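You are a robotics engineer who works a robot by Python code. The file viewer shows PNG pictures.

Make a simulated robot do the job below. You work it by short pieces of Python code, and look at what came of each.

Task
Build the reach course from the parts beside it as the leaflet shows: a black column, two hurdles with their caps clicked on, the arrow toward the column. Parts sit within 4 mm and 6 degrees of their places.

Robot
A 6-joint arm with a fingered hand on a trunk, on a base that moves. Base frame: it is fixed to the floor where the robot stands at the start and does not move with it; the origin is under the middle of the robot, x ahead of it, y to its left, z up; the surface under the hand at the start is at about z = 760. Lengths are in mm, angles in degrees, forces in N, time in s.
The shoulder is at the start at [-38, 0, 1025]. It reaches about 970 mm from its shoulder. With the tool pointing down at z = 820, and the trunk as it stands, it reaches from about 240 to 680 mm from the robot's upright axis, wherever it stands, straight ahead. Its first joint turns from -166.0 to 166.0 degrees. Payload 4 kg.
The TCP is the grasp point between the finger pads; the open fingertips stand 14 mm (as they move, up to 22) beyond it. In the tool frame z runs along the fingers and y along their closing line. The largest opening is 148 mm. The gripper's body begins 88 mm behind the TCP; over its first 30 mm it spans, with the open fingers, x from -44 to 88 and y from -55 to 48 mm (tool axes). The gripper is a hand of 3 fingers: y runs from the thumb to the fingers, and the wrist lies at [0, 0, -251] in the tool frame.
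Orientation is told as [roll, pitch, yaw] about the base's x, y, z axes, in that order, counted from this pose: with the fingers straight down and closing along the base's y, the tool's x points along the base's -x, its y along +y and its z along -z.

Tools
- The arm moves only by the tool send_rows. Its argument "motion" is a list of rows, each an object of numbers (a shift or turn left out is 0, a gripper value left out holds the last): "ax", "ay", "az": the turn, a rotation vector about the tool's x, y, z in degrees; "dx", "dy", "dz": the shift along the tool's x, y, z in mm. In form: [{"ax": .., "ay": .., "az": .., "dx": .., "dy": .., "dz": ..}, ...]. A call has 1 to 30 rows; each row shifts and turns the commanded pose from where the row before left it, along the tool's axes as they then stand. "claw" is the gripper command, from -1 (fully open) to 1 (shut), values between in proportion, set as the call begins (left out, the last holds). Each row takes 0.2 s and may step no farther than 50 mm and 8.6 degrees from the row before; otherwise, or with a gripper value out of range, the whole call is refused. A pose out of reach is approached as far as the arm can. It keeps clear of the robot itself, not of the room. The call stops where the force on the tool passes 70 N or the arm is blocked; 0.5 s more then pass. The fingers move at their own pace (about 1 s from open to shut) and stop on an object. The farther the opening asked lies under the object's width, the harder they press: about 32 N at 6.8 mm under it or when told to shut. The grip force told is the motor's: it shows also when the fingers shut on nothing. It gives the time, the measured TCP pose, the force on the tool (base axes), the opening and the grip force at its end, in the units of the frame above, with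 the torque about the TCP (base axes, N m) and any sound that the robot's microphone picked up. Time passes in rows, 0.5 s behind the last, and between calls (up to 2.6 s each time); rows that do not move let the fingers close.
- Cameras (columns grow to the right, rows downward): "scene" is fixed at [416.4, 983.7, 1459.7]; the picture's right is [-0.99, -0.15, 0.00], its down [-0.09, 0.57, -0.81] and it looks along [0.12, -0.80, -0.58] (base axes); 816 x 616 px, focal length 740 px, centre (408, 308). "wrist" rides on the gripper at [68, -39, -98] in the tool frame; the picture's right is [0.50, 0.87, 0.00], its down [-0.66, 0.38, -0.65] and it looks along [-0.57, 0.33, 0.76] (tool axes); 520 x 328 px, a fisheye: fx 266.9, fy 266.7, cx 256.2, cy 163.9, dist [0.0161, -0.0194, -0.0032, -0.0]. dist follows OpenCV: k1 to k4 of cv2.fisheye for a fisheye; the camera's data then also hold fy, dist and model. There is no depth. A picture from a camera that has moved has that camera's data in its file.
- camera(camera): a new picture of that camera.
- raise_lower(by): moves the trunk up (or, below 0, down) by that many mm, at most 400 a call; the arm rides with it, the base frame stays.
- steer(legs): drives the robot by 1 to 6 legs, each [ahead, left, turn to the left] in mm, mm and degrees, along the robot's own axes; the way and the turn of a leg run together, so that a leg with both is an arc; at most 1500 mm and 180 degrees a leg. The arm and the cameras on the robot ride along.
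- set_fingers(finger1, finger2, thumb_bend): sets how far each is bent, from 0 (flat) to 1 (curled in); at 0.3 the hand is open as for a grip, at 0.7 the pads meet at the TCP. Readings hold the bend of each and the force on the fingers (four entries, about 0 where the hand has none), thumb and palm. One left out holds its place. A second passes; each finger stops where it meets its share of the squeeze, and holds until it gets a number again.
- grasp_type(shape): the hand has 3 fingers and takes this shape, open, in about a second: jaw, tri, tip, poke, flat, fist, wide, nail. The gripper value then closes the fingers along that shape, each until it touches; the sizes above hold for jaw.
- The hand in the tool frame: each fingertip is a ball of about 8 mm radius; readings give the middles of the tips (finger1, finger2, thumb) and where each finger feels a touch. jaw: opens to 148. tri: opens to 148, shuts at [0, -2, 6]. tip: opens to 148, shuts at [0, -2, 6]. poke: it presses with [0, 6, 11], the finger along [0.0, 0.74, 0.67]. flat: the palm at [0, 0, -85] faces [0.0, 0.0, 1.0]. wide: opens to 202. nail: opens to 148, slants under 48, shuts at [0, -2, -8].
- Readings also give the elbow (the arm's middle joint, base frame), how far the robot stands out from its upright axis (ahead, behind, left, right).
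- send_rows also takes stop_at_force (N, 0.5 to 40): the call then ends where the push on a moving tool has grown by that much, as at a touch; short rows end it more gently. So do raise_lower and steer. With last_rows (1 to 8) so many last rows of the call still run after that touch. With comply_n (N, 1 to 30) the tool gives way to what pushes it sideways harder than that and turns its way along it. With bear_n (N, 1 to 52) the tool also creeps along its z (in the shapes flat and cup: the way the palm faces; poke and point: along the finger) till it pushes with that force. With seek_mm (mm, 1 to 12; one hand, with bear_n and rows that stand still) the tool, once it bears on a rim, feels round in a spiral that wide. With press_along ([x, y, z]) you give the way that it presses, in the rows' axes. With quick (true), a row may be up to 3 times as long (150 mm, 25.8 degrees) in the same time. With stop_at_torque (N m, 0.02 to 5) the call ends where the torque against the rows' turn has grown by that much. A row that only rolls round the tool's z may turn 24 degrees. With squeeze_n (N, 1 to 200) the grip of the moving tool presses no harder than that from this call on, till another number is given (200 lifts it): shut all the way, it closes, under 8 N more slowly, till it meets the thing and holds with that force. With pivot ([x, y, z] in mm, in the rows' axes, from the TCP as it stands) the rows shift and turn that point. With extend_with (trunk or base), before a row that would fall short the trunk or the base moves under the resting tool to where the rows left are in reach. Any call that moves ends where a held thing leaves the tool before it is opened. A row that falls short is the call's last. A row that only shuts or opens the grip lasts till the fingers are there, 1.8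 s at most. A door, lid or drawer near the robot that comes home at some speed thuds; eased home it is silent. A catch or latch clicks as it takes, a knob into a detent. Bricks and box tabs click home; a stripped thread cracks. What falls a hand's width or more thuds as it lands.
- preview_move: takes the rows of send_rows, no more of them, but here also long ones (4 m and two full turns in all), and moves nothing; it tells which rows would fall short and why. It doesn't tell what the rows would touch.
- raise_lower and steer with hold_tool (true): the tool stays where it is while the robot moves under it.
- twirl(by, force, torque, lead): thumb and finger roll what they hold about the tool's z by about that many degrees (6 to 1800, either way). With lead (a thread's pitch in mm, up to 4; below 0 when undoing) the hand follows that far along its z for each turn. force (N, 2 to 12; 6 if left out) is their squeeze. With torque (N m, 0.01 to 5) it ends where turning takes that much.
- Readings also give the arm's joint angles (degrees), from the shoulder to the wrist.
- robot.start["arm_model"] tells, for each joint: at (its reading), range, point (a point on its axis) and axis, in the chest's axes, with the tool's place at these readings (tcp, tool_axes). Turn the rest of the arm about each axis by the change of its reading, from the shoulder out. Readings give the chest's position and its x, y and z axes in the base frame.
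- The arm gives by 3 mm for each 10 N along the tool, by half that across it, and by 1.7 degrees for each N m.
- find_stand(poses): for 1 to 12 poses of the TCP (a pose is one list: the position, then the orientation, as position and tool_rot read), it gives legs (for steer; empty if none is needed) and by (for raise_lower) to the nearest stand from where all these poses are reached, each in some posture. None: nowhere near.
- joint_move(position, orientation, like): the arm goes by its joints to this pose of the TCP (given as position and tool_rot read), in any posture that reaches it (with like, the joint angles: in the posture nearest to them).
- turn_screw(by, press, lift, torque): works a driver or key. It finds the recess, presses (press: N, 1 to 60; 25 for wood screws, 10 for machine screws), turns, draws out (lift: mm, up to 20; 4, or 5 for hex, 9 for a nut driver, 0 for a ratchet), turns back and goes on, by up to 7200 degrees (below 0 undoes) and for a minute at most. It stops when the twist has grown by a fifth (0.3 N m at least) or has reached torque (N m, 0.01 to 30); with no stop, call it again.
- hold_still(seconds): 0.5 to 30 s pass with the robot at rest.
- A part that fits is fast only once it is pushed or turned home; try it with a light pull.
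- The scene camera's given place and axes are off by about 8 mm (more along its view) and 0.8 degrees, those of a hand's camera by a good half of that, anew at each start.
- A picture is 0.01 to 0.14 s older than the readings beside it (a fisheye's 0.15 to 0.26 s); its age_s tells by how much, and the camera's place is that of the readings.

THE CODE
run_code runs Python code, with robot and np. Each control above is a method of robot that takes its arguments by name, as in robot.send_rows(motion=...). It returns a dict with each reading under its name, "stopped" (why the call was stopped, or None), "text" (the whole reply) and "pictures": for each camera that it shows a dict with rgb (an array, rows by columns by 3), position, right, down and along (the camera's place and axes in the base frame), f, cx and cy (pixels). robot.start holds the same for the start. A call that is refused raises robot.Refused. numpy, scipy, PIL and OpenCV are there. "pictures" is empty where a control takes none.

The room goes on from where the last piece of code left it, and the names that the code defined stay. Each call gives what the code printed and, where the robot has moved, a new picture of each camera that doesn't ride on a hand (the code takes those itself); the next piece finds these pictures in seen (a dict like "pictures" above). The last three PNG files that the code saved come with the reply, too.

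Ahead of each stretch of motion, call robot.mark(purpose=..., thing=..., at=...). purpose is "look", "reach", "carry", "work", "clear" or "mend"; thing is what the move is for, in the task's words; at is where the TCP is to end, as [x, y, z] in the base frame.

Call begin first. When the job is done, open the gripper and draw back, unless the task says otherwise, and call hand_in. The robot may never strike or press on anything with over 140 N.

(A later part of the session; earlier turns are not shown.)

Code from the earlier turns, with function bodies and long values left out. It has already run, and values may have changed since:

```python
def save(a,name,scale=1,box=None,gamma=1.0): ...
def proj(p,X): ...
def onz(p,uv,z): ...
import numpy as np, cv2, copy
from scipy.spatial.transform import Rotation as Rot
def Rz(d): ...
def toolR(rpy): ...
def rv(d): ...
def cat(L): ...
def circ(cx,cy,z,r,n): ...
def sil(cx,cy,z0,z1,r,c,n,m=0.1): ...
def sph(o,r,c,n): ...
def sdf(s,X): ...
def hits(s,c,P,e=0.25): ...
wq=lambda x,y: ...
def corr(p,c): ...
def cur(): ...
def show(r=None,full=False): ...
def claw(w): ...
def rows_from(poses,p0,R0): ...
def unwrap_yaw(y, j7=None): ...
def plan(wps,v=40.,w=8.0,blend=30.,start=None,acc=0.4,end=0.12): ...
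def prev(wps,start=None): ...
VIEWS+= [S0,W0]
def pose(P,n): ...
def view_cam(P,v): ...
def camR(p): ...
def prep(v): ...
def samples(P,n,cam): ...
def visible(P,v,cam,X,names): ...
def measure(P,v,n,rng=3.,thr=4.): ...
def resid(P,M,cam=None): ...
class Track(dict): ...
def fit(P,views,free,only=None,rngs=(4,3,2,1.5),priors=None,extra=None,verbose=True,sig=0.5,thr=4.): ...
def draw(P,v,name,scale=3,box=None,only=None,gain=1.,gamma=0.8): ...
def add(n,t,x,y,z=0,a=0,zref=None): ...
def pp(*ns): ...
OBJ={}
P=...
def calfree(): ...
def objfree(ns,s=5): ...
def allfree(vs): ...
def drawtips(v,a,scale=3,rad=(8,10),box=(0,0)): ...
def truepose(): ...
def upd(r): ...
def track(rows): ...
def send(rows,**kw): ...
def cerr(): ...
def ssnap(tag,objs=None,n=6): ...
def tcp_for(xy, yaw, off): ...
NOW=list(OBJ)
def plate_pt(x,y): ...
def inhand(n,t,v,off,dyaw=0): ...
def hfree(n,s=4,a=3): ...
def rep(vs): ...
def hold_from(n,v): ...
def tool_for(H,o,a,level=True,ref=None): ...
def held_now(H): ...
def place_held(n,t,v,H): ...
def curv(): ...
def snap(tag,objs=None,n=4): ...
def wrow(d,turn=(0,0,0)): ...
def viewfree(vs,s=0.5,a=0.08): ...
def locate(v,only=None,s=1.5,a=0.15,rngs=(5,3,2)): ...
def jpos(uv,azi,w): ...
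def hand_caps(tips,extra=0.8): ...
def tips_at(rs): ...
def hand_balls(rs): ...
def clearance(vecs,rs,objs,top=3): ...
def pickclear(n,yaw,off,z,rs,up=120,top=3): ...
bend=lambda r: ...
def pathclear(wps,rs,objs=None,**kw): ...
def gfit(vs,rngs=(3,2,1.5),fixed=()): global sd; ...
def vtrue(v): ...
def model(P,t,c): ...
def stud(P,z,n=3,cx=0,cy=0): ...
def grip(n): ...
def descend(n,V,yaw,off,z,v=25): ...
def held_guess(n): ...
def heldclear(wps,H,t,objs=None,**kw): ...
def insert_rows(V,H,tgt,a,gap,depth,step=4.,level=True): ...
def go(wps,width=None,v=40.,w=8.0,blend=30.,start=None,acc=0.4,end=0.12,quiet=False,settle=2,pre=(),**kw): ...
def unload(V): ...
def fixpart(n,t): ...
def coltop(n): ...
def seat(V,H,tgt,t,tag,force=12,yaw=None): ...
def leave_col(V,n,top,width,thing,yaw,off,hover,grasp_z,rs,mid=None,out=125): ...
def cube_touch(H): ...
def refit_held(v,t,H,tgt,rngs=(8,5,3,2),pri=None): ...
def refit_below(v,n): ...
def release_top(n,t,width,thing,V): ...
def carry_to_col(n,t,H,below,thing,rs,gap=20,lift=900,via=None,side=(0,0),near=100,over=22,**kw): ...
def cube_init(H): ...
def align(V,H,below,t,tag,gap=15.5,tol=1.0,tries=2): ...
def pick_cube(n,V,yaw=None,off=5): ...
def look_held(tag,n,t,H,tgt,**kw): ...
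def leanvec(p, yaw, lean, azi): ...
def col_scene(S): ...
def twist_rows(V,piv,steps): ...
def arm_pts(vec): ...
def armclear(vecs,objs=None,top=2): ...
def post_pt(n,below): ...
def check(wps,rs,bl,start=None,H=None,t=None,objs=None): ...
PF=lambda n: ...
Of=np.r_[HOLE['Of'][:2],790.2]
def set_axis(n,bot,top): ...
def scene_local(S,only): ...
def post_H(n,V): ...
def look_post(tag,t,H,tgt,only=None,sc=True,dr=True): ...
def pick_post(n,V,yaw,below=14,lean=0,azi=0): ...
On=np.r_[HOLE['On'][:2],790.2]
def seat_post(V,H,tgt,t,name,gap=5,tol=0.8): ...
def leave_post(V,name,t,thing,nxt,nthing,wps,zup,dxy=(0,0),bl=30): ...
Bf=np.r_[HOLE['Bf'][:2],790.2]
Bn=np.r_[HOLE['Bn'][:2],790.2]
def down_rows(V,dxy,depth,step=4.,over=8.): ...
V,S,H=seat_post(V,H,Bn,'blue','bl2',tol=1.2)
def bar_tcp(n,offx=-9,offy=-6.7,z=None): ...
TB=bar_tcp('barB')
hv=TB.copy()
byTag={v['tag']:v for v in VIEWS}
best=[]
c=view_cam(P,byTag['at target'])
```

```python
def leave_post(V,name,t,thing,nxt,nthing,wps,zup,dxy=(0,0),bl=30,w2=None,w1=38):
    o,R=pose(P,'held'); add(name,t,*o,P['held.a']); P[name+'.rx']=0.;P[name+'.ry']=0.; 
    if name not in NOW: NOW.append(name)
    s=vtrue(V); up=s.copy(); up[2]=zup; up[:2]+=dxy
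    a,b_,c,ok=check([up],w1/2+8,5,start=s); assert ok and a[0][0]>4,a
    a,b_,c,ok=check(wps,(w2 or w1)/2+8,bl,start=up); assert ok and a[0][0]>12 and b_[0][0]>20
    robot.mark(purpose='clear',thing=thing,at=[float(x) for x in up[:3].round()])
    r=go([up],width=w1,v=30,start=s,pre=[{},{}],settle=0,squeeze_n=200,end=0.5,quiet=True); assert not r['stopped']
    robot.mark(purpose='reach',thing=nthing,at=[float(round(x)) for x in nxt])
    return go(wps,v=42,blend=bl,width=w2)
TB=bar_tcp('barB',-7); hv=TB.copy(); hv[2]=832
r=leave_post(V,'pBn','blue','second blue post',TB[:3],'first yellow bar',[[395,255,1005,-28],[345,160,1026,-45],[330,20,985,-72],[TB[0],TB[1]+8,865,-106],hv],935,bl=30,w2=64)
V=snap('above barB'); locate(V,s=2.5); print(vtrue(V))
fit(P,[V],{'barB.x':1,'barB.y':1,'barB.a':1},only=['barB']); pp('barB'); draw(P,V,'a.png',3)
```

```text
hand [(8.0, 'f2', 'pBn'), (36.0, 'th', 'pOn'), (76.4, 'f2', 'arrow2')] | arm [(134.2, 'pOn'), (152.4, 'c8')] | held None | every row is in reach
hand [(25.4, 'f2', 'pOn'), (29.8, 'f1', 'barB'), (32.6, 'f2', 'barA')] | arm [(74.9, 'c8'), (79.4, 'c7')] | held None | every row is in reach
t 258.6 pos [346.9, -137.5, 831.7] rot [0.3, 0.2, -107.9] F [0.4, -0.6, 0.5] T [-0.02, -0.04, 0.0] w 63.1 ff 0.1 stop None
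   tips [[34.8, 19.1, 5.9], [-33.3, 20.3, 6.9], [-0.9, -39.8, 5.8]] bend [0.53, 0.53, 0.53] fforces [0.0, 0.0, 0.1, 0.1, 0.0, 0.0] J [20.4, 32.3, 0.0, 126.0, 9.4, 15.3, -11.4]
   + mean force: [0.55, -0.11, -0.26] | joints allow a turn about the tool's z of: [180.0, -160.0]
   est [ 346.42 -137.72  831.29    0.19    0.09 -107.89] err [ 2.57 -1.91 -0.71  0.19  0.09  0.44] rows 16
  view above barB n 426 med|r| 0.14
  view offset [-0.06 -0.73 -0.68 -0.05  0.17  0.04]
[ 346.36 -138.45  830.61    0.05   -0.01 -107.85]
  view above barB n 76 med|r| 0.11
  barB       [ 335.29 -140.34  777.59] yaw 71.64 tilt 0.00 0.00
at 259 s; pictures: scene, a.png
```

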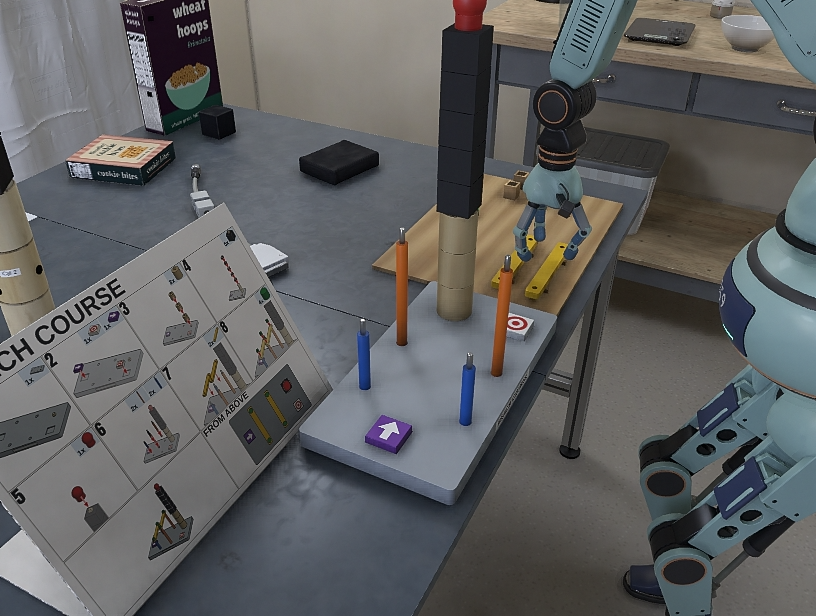

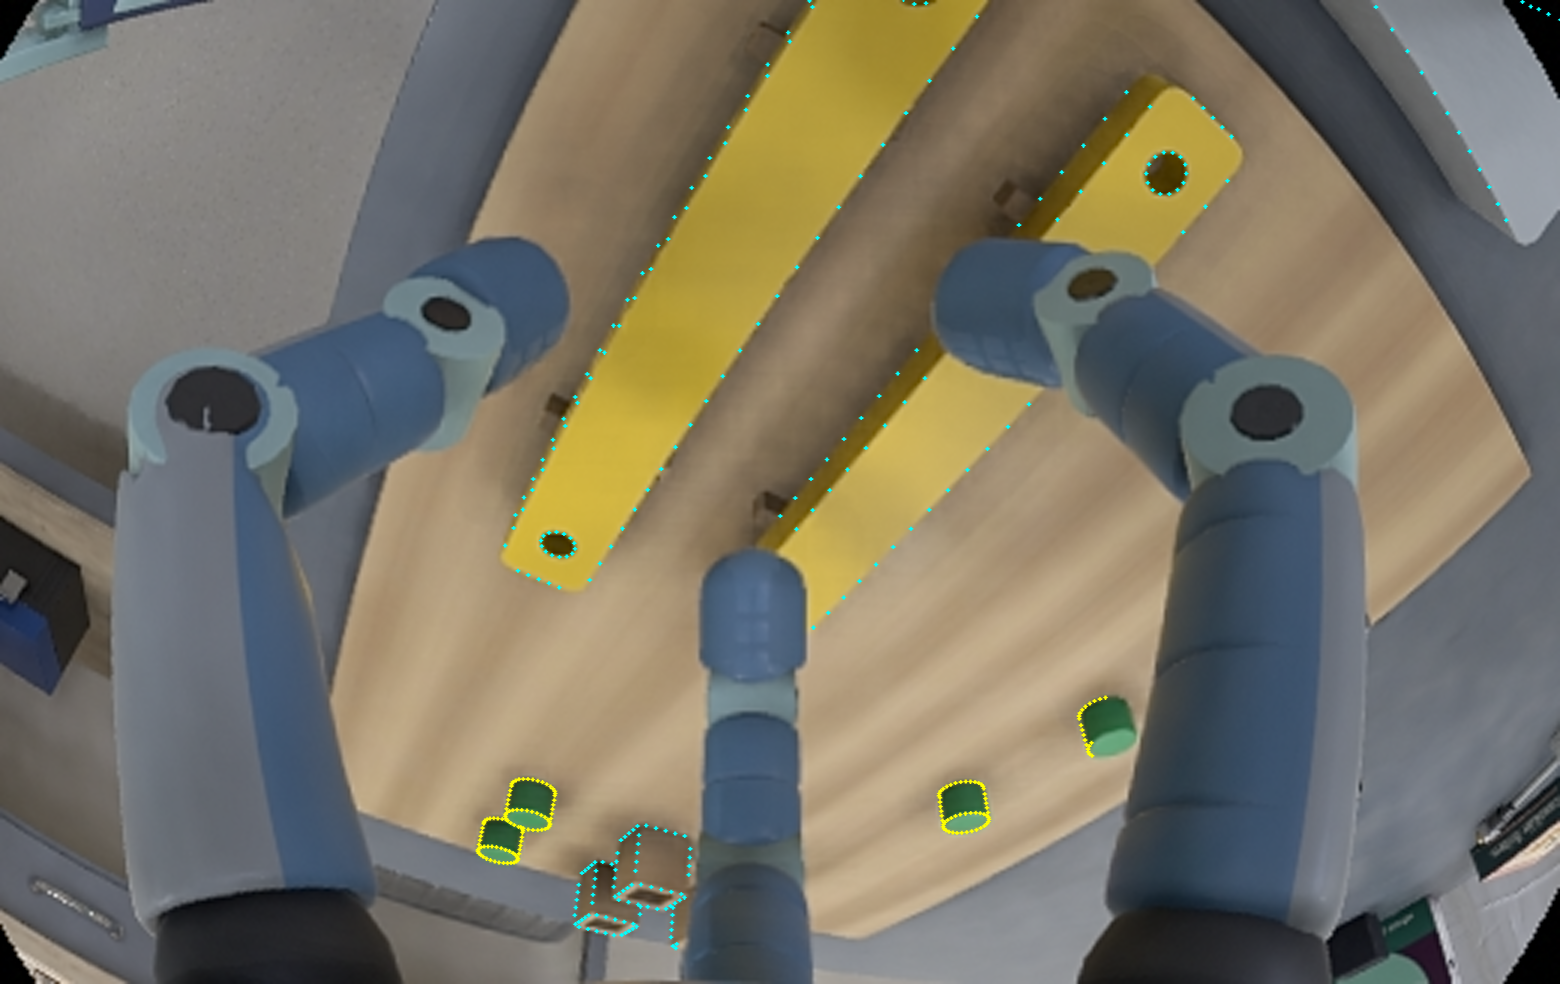

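```python
SP=ssnap('s posts')
def pick_bar(n,V,sq=20):
    TB=bar_tcp(n,-7); s=vtrue(V); mid=TB.copy(); mid[2]=s[2]-14
    a,b_,c,ok=check([mid,TB],40,6,start=s); assert ok and a[0][0]>4
    r=go([mid,TB],v=20,blend=6,start=s,settle=1)
    assert not r['stopped'] and np.linalg.norm(r['contact_force'])<3
    V=snap('at '+n); locate(V); print(vtrue(V)[[0,1,2,5]]-TB); return V
V=pick_bar('barB',V); draw(P,V,'a.png',2)
e=vtrue(V)[[0,1,2,5]]-bar_tcp('barB',-7)
if np.hypot(*e[:2])<3 and abs(e[2])<2.2:
    r=grip(20)
    V=snap('barB gripped'); locate(V,only=[k for k in NOW if k!='barB'])
    fit(P,[V],hfree('barB',3,3),only=['barB'],rngs=(8,5,3,2)); pp('barB'); H=hold_from('barB',V); print(H[0]); draw(P,V,'b.png',3)
```

```text
hand [(4.8, 'f1', 'barB'), (7.2, 'f2', 'barA'), (110.6, 'f1', 'c1')] | arm [(132.2, 'c6'), (132.4, 'c5')] | held None | every row is in reach
t 259.9 pos [343.3, -133.5, 790.0] rot [0.2, 0.1, -108.2] F [0.8, -0.2, -0.3] T [-0.05, 0.02, -0.02] w 63.1 ff 0.0 stop None
   tips [[34.8, 19.1, 5.9], [-33.3, 20.3, 6.9], [-0.9, -39.8, 5.8]] bend [0.53, 0.53, 0.53] fforces [0.0, 0.1, 0.0, 0.0, 0.1, 0.1] J [19.7, 38.4, 0.0, 125.4, 13.9, 9.9, -15.0]
   + joints allow a turn about the tool's z of: [190.0, -160.0]
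   est [ 343.67 -134.07  790.      0.15    0.08 -108.25] err [-0.19  1.73  1.36  0.15  0.08  0.12] rows 5
  view at barB n 337 med|r| 0.13
  view offset [-0.35 -0.26  1.3  -0.01 -0.03 -0.09]
[-0.54  1.48  2.66  0.03]
at 260 s; pictures: scene, a.png
```

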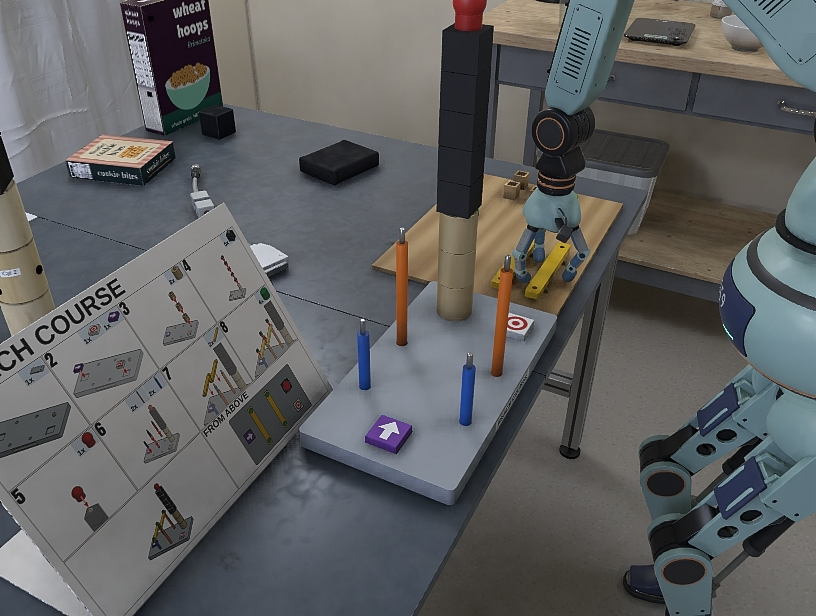

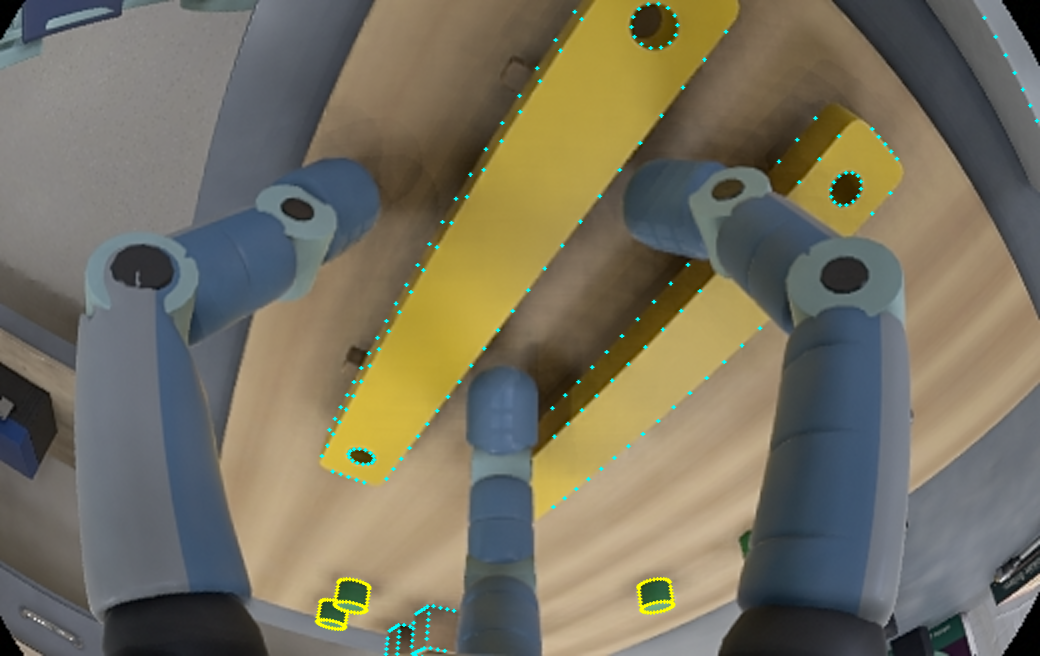

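```python
r=send([wrow([0.3,-0.8,-3.0])]); show(r)
r=grip(20)
V=snap('barB gripped'); locate(V,only=[k for k in NOW if k!='barB']); print(vtrue(V))
fit(P,[V],hfree('barB',3,3),only=['barB'],rngs=(8,5,3,2)); pp('barB'); H=hold_from('barB',V); print(H[0]); draw(P,V,'b.png',3)
```

```text
t 260.4 pos [342.7, -135.6, 788.2] rot [0.2, 0.0, -108.4] F [0.1, -0.5, 0.7] T [0.0, -0.02, -0.02] w 63.1 ff 0.0 stop None
   tips [[34.8, 19.1, 5.9], [-33.3, 20.3, 6.9], [-0.9, -39.8, 5.8]] bend [0.53, 0.53, 0.53] fforces [0.1, 0.0, 0.0, 0.0, 0.0, 0.0] J [19.9, 38.9, 0.0, 125.2, 14.5, 9.6, -15.6]
   + joints allow a turn about the tool's z of: [190.0, -160.0]
t 262.5 pos [342.7, -135.5, 788.2] rot [0.2, -0.1, -108.4] F [0.9, -0.2, -0.1] T [0.01, -0.04, -0.02] w 26.8 ff 19.5 stop None
   tips [[6.2, 9.1, -0.1], [-5.6, 8.0, -1.5], [-0.2, -21.9, 5.6]] bend [0.71, 0.71, 0.62] fforces [14.4, 15.6, 0.1, 0.0, 19.0, 0.0] J [19.9, 38.9, 0.0, 125.2, 14.5, 9.6, -15.6]
   + mean force: [0.14, -0.4, 0.96] | touch: [[3.7, 7.0, -0.5], [-3.7, 6.3, 0.4], [0.0, -17.1, 5.3]] | joints allow a turn about the tool's z of: [190.0, -160.0]
  view barB gripped n 246 med|r| 0.15
  view offset [-0.07  0.61 -1.21  0.03 -0.06 -0.02]
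[ 343.32 -134.99  786.81    0.22    0.02 -108.37]
  view barB gripped n 88 med|r| 0.07
  barB       [ 336.5  -141.41  780.27] yaw 71.23 tilt -10.31 -0.97
[-8.25 -4.47  6.52]
at 263 s; pictures: scene, b.png
```

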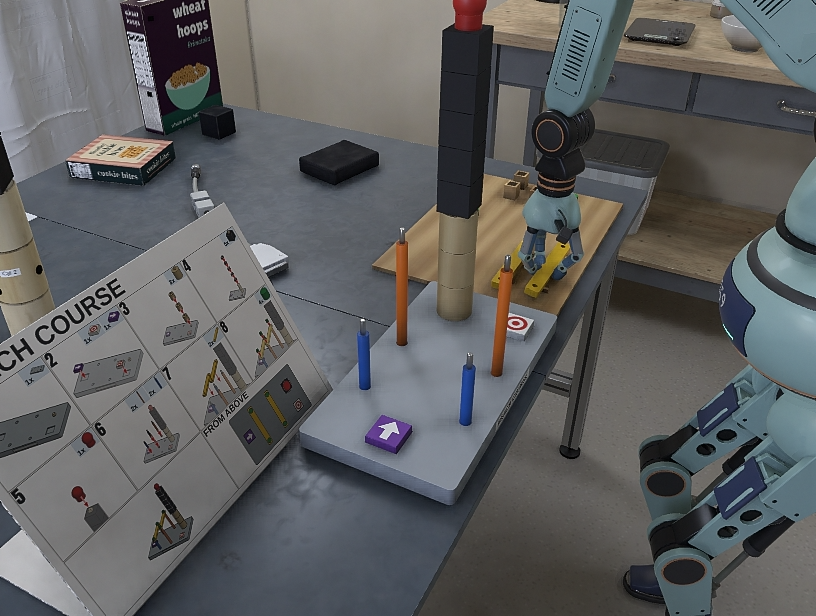

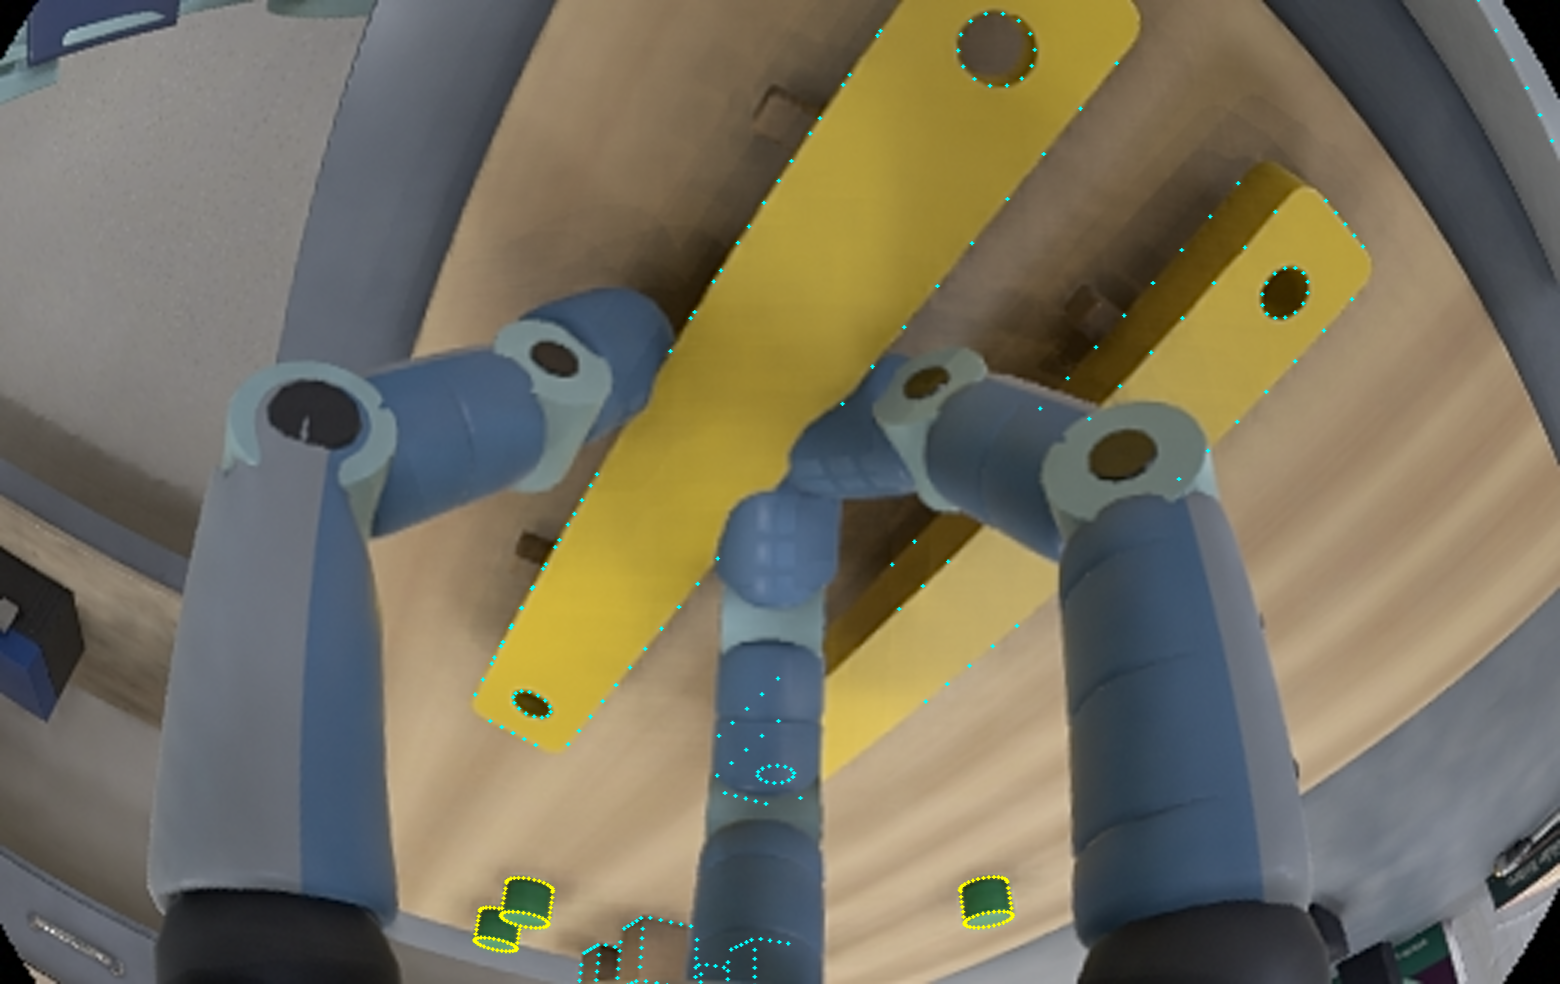

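```python
NOW.remove('barB'); s=vtrue(V); o=pose(P,'barB')[0]
for n,h in (('pOf',Of),('pOn',On),('pBf',Bf),('pBn',Bn)):
    P[n+'.x'],P[n+'.y'],P[n+'.z'],P[n+'.a']=h[0],h[1],770.2,0.; P[n+'.rx']=P[n+'.ry']=0.
    fit(P,[SP],{n+'.ry':1.5},only=[n],rngs=(2,1.5),verbose=False); pp(n)
MB=(Bf+Bn)/2; MO=(Of+On)/2; AB=161.62
up=s.copy(); up[2]+=30
pts=[([338,-110,880],74),([335,20,985],88),([372,165,1016],125),([470,235,1012],158),([MB[0],MB[1],950],AB),([MB[0],MB[1],917],AB)]
wps=[up]+[tool_for(H,p,a) for p,a in pts]
for w in wps: print(w)
a,b_,c,ok=check(wps,20,25,start=s,H=H,t='bar')
rows,Q=plan(wps,v=30,w=6.5,blend=25,start=s,acc=0.3); print(len(rows))
```

```text
pOf        [551.55 114.53 770.2 ] yaw 0.00 tilt 0.00 0.03
  pOn        [409.2  161.84 770.2 ] yaw 0.00 tilt 0.00 -0.15
  pBf        [586.24 218.92 770.2 ] yaw 0.00 tilt 0.00 -0.05
  pBn        [443.89 266.22 770.2 ] yaw 0.00 tilt 0.00 -0.18
[ 343.32 -134.99  816.81    0.22    0.02 -108.37]
[ 345.56 -103.45  885.51  -10.1    -0.86 -105.44]
[340.76  28.19 990.51 -10.1   -0.86 -91.44]
[ 371.67  175.   1021.51  -10.1    -0.86  -54.44]
[ 464.28  243.21 1017.51  -10.1    -0.86  -21.44]
[508.83 250.4  955.51 -10.1   -0.86 -17.82]
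[508.83 250.4  922.51 -10.1   -0.86 -17.82]
hand [(15.8, 'f2', 'barA'), (22.1, 'f2', 'pOn'), (29.0, 'wrist', 'c8')] | arm [(21.1, 'c8'), (30.6, 'c7')] | held [(16.2, 'pBf'), (16.2, 'pBn'), (32.0, 'pOn')] | every row is in reach
27
at 263 s; pictures: scene
```

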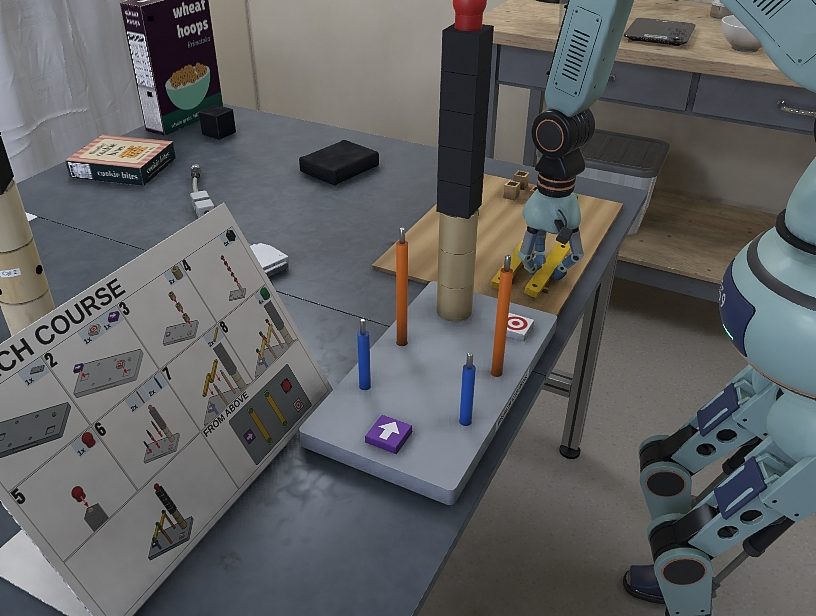

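```python
robot.mark(purpose='carry',thing='first yellow bar onto the blue posts',at=[509,250,887])
r=go([up,[340,-122,865,-106]],v=25,blend=15,start=s,acc=0.3,end=0.5,settle=1)
V,H2=look_held('barB lifted','held','bar',H,np.zeros(3),rngs=(8,5,3,2),pri=hfree('held',3,4)); V['skip']=()
print(Rot.from_matrix(H2[1]@H[1].T).as_rotvec(degrees=True), r.get('touch')); draw(P,V,'a.png',3)
```

```text
t 264.1 pos [340.9, -120.9, 864.0] rot [0.0, -0.2, -106.5] F [-0.1, 0.3, -0.9] T [0.0, -0.01, 0.02] w 26.7 ff 20.1 stop None
   tips [[5.5, 8.8, 0.2], [-5.6, 8.0, -1.5], [-0.2, -21.9, 5.6]] bend [0.71, 0.71, 0.62] fforces [14.0, 16.0, 0.1, 0.0, 17.8, 0.0] J [18.6, 26.3, 0.0, 128.3, 6.3, 18.8, -8.0]
   + touch: [[3.2, 7.7, 0.8], [-4.1, 6.5, -0.2], [0.1, -16.8, 4.9]] | joints allow a turn about the tool's z of: [180.0, -160.0]
   est [ 341.02 -120.9   864.41   -0.02   -0.21 -106.5 ] err [ 1.02  1.1  -0.59 -0.02 -0.21 -0.5 ] rows 6
  view barB lifted n 330 med|r| 0.18
  view offset [ 0.62 -2.66 -1.83 -0.   -0.11  0.05]
  view barB lifted n 91 med|r| 0.21
  held       [ 335.22 -129.98  856.48] yaw 72.95 tilt -10.60 -1.43
  off target [ 335.22 -129.98  856.48] in tool [-7.95 -4.35  6.12]
[-0.43  0.66  0.2 ] [[3.2, 7.7, 0.8], [-4.1, 6.5, -0.2], [0.1, -16.8, 4.9]]
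at 264 s; pictures: scene, a.png
```

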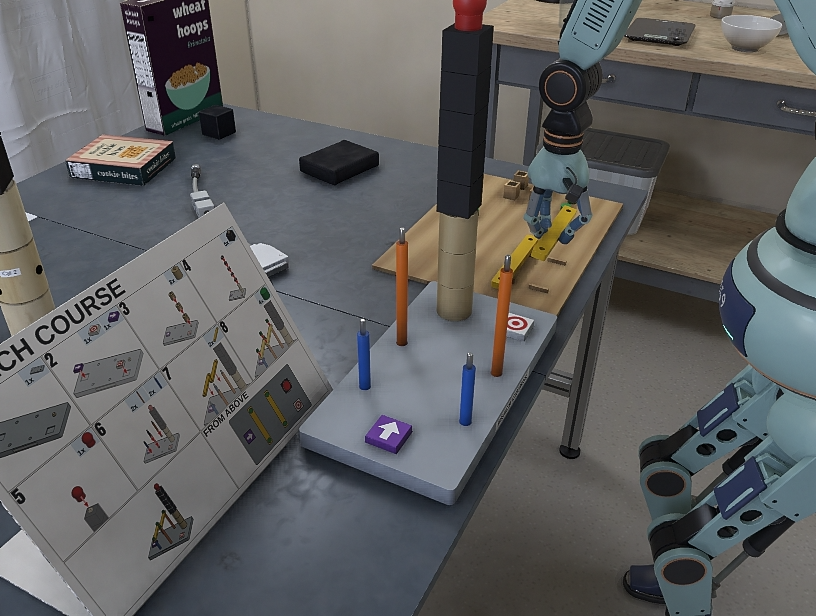

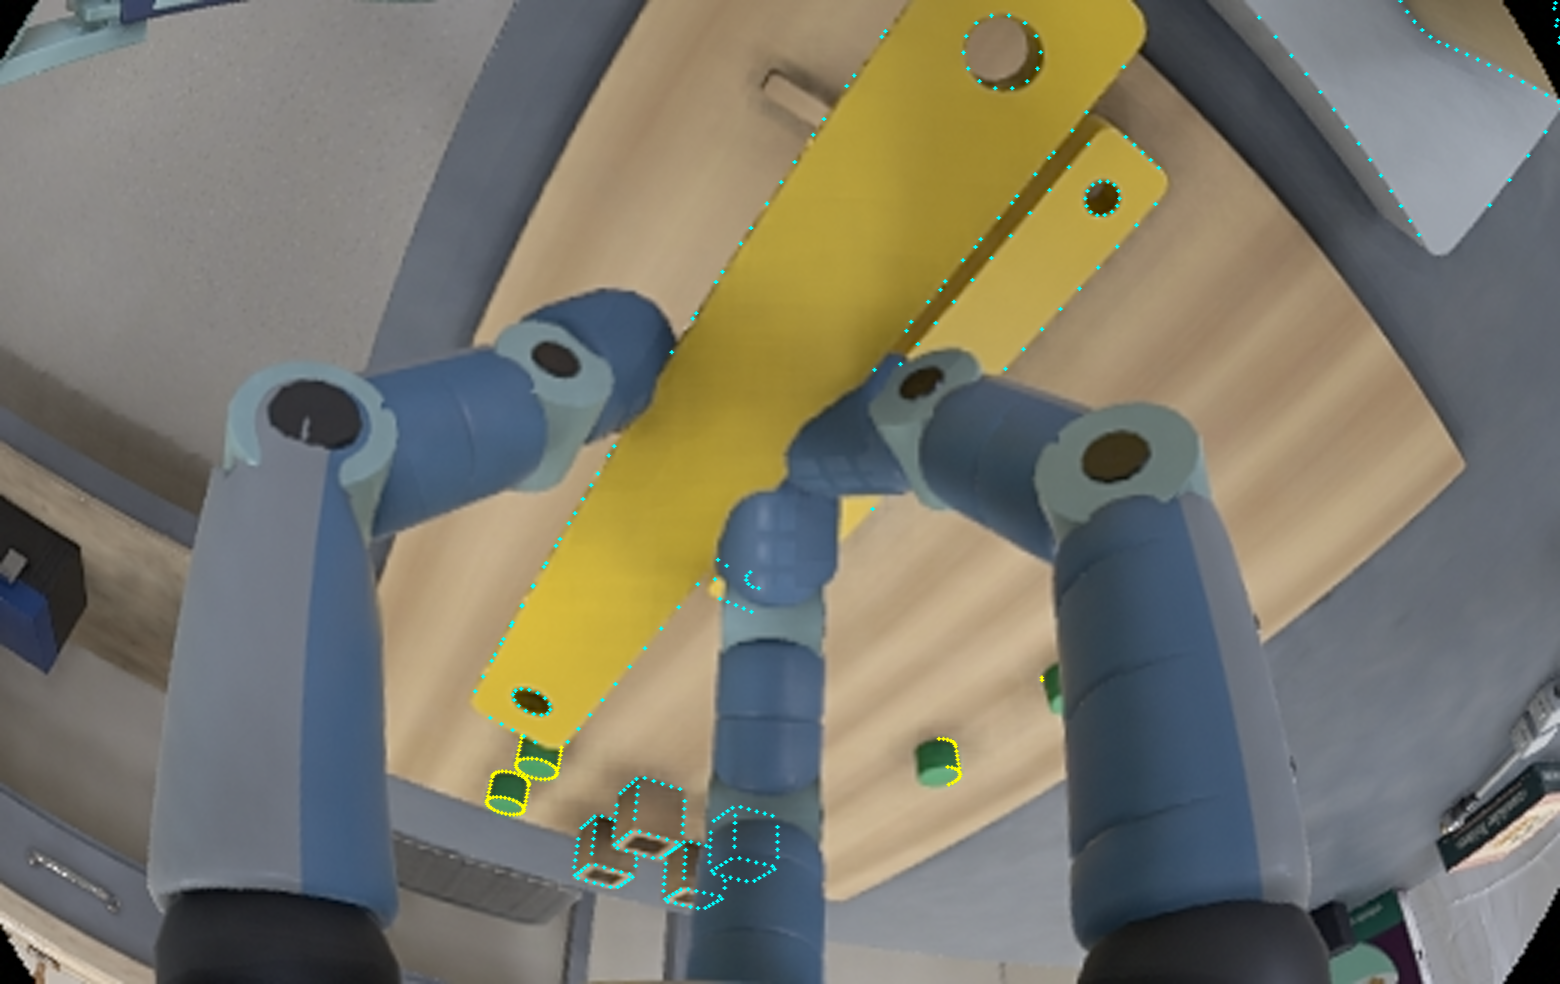

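```python
H=H2; s=curv()
wps=[[336,15,995,-92],[372,168,1026,-58]]+[tool_for(H,p,a) for p,a in [([470,238,1014],158),([MB[0],MB[1],950],AB),([MB[0],MB[1],916],AB)]]
wps=[np.array(w,float) if len(w)==6 else np.array([*w[:3],0,0,w[3]],float) for w in wps]
a,b_,c,ok=check(wps,20,25,start=s,H=H,t='bar')
rows,Q=plan(wps,v=30,w=6.5,blend=25,start=s,acc=0.5); print(len(rows))
assert ok and a[0][0]>18 and b_[0][0]>35 and c[0][0]>12
r=go(wps,v=30,w=6.5,blend=25,start=s,acc=0.5,settle=3)
def look_bar(tag,H,posts,dr=True,zpri=2):
    v=snap(tag); place_held('held','bar',v,H); locate(v,only=NOW,s=2.5)
    e=vtrue(v); Rt=toolR(e[3:]); o=e[:3]+Rt@H[0]; eu=Rot.from_matrix(Rt@H[1]).as_euler('xyz',degrees=True); n='held'
    P.update({n+'.x':o[0],n+'.y':o[1],n+'.z':o[2],n+'.rx':eu[0],n+'.ry':eu[1],n+'.a':eu[2]})
    s_=ssnap('s '+tag,objs=NOW+['held'])
    fit(P,[v,s_],hfree('held',zpri,3),only=['held'],rngs=(5,3,2,1.5)); pp('held')
    H2=hold_from('held',v); o,R=pose(P,'held'); Rp=Rz(-18.38)
    for p in posts:
        po,pR=pose(P,p); top=po+pR@np.array([0,0,P[OBJ[p]+'.h']+P['pin.h']])
        hs=[o+R@np.array([x*P['bar.d']/2,0,0]) for x in(-1,1)]; h=min(hs,key=lambda q:np.linalg.norm(q-top)); print('  ',p,'hole - pin top (along, across, up)',(h-top)@Rp)
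    if dr:
        draw(P,v,'a.png',3)
        u=proj(view_cam(P,s_),np.array([o]))[0]; draw(P,s_,'b.png',7,box=(int(u[0]-90),int(u[1]-50),int(u[0]+90),int(u[1]+70)))
    return v,s_,H2
V,S,H=look_bar('barB over blue',H,['pBf','pBn'])
```

```text
hand [(26.4, 'f2', 'pOn'), (32.2, 'f1', 'pBn'), (46.2, 'f2', 'pBf')] | arm [(70.6, 'c8'), (75.7, 'knobT')] | held [(15.3, 'pBf'), (15.3, 'pBn'), (33.3, 'pOn')] | every row is in reach
23
t 269.4 pos [506.3, 250.4, 921.7] rot [-10.5, -1.1, -17.2] F [-0.2, -0.6, -1.2] T [-0.02, 0.02, 0.02] w 26.1 ff 19.9 stop None
   tips [[5.5, 8.8, 0.2], [-5.6, 8.0, -1.5], [-0.4, -22.2, 6.2]] bend [0.72, 0.71, 0.62] fforces [14.9, 16.4, 0.0, 0.0, 17.0, 0.0] J [-29.1, 44.4, 0.0, 76.5, -13.1, 60.6, -36.5]
   + mean force: [-0.14, 0.25, -0.57] | touch: [[2.9, 7.1, -0.2], [-3.4, 6.6, 0.2], [0.2, -16.2, 5.7]] | joints allow a turn about the tool's z of: [200.0, -130.0]
   est [506.85 250.   922.26 -10.51  -1.11 -17.11] err [-2.13 -0.14  1.24  0.03  0.36  0.39] rows 23
  view barB over blue n 267 med|r| 0.20
  view offset [-0.32 -1.02  0.04  0.01 -0.03 -0.07]
  view barB over blue n 88 med|r| 0.13
  view s barB over blue n 84 med|r| 0.16
  held       [512.81 241.08 916.42] yaw 161.72 tilt -0.18 0.35
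   pBf hole - pin top (along, across, up) [-1.55 -1.95 14.01]
   pBn hole - pin top (along, across, up) [-1.28 -2.12 13.1 ]
at 269 s; pictures: scene, a.png, b.png
```

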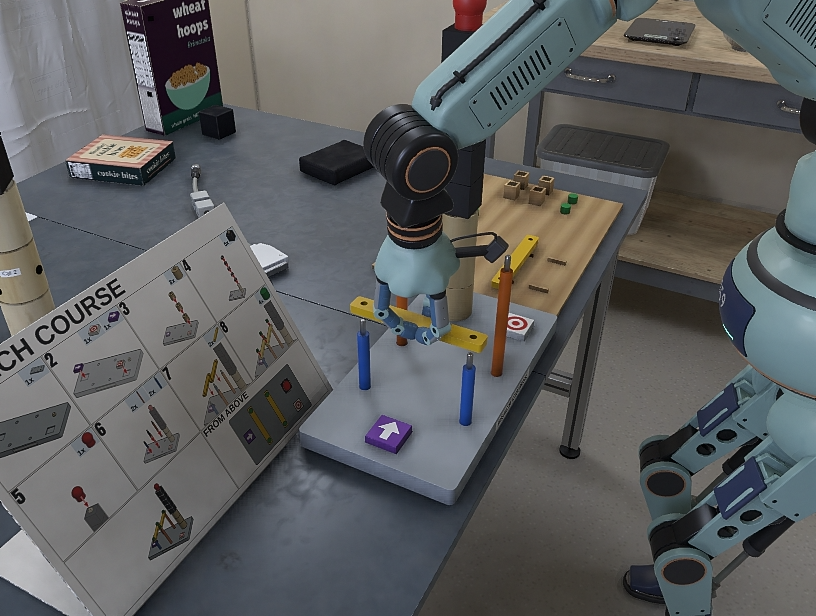

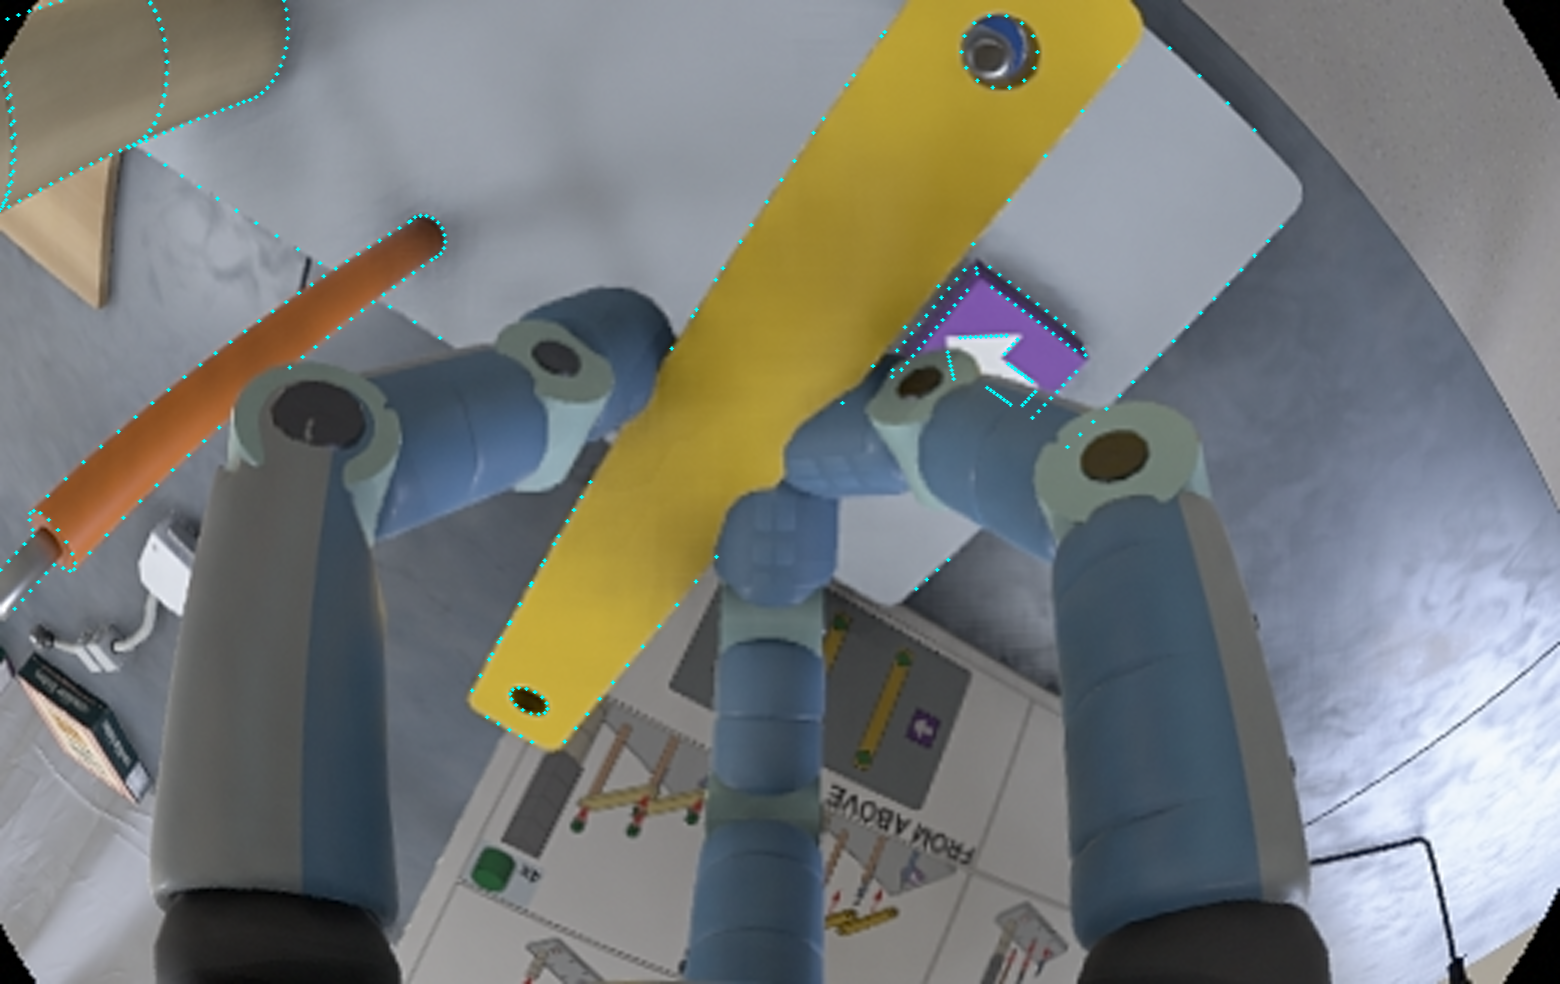

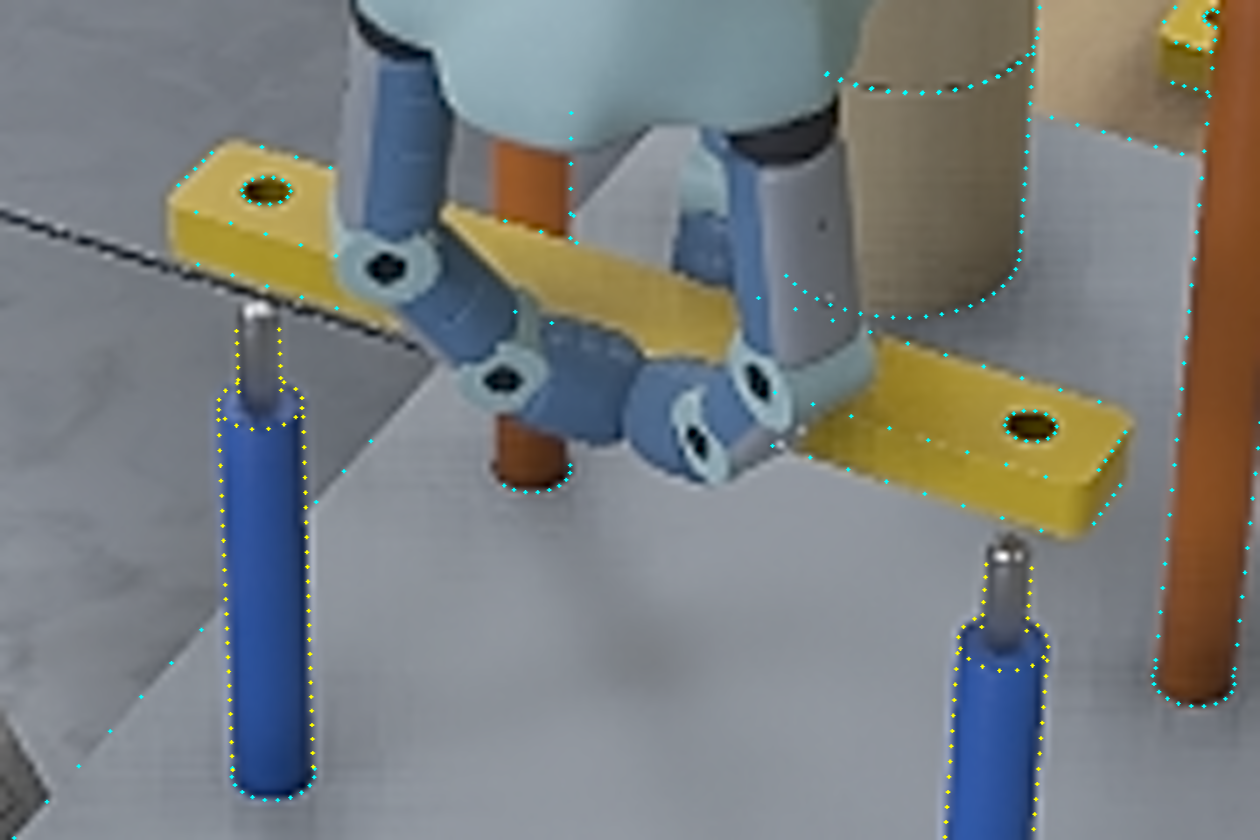

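```python
def pintop(p):
    po,pR=pose(P,p); return po+pR@np.array([0,0,P[OBJ[p]+'.h']+P['pin.h']])
cw=view_cam(P,V); cs=view_cam(P,S)
print(proj(cw,np.array([pintop('pBn')]))*3+1, (proj(cs,np.array([pintop('pBn'),pintop('pBf')]))))
def bar_goal(posts):
    a,b=pintop(posts[0]),pintop(posts[1]); d=b-a; return (a+b)/2,np.degrees(np.arctan2(d[1],d[0]))
G,A=bar_goal(['pBf','pBn']); print(G,A)
r=go([tool_for(H,G+[0,0,4.5],A)],v=6,w=1.5,acc=0.6,end=0.3,start=vtrue(V),settle=3); 
V,S,H=look_bar('barB near blue',H,['pBf','pBn'])
print(proj(view_cam(P,V),np.array([pintop('pBn')]))*3+1)
```

```text
[[988.77  54.38]] [[469.88 353.18]
 [362.24 319.51]]
[514.8  242.57 902.87] 161.65275356497654
t 270.9 pos [508.5, 251.0, 913.8] rot [-10.5, -1.1, -17.2] F [0.0, -0.6, -0.4] T [-0.01, -0.01, 0.0] w 25.8 ff 20.5 stop None
   tips [[5.5, 8.8, 0.2], [-5.6, 8.0, -1.5], [-0.4, -22.2, 6.2]] bend [0.72, 0.71, 0.62] fforces [15.0, 16.6, 0.0, 0.0, 16.5, 0.1] J [-29.0, 45.6, 0.0, 75.7, -13.1, 60.2, -36.5]
   + mean force: [-0.29, 0.19, -0.45] | touch: [[2.2, 8.3, 0.3], [-3.8, 7.0, 0.1], [-0.1, -17.1, 5.0]] | joints allow a turn about the tool's z of: [200.0, -130.0]
   est [508.7  250.88 913.96 -10.46  -1.09 -17.13] err [ 0.13  0.39  0.68  0.21 -0.31  0.12] rows 3
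  view barB near blue n 246 med|r| 0.18
  view offset [ 0.81 -1.07 -0.09  0.01 -0.03 -0.04]
  view barB near blue n 89 med|r| 0.13
  view s barB near blue n 85 med|r| 0.13
  held       [515.76 241.98 907.87] yaw 161.68 tilt -0.09 0.32
   pBf hole - pin top (along, across, up) [ 0.97 -0.22  5.41]
   pBn hole - pin top (along, across, up) [ 1.23 -0.28  4.59]
[[995.15  37.38]]
at 271 s; pictures: scene, a.png, b.png
```

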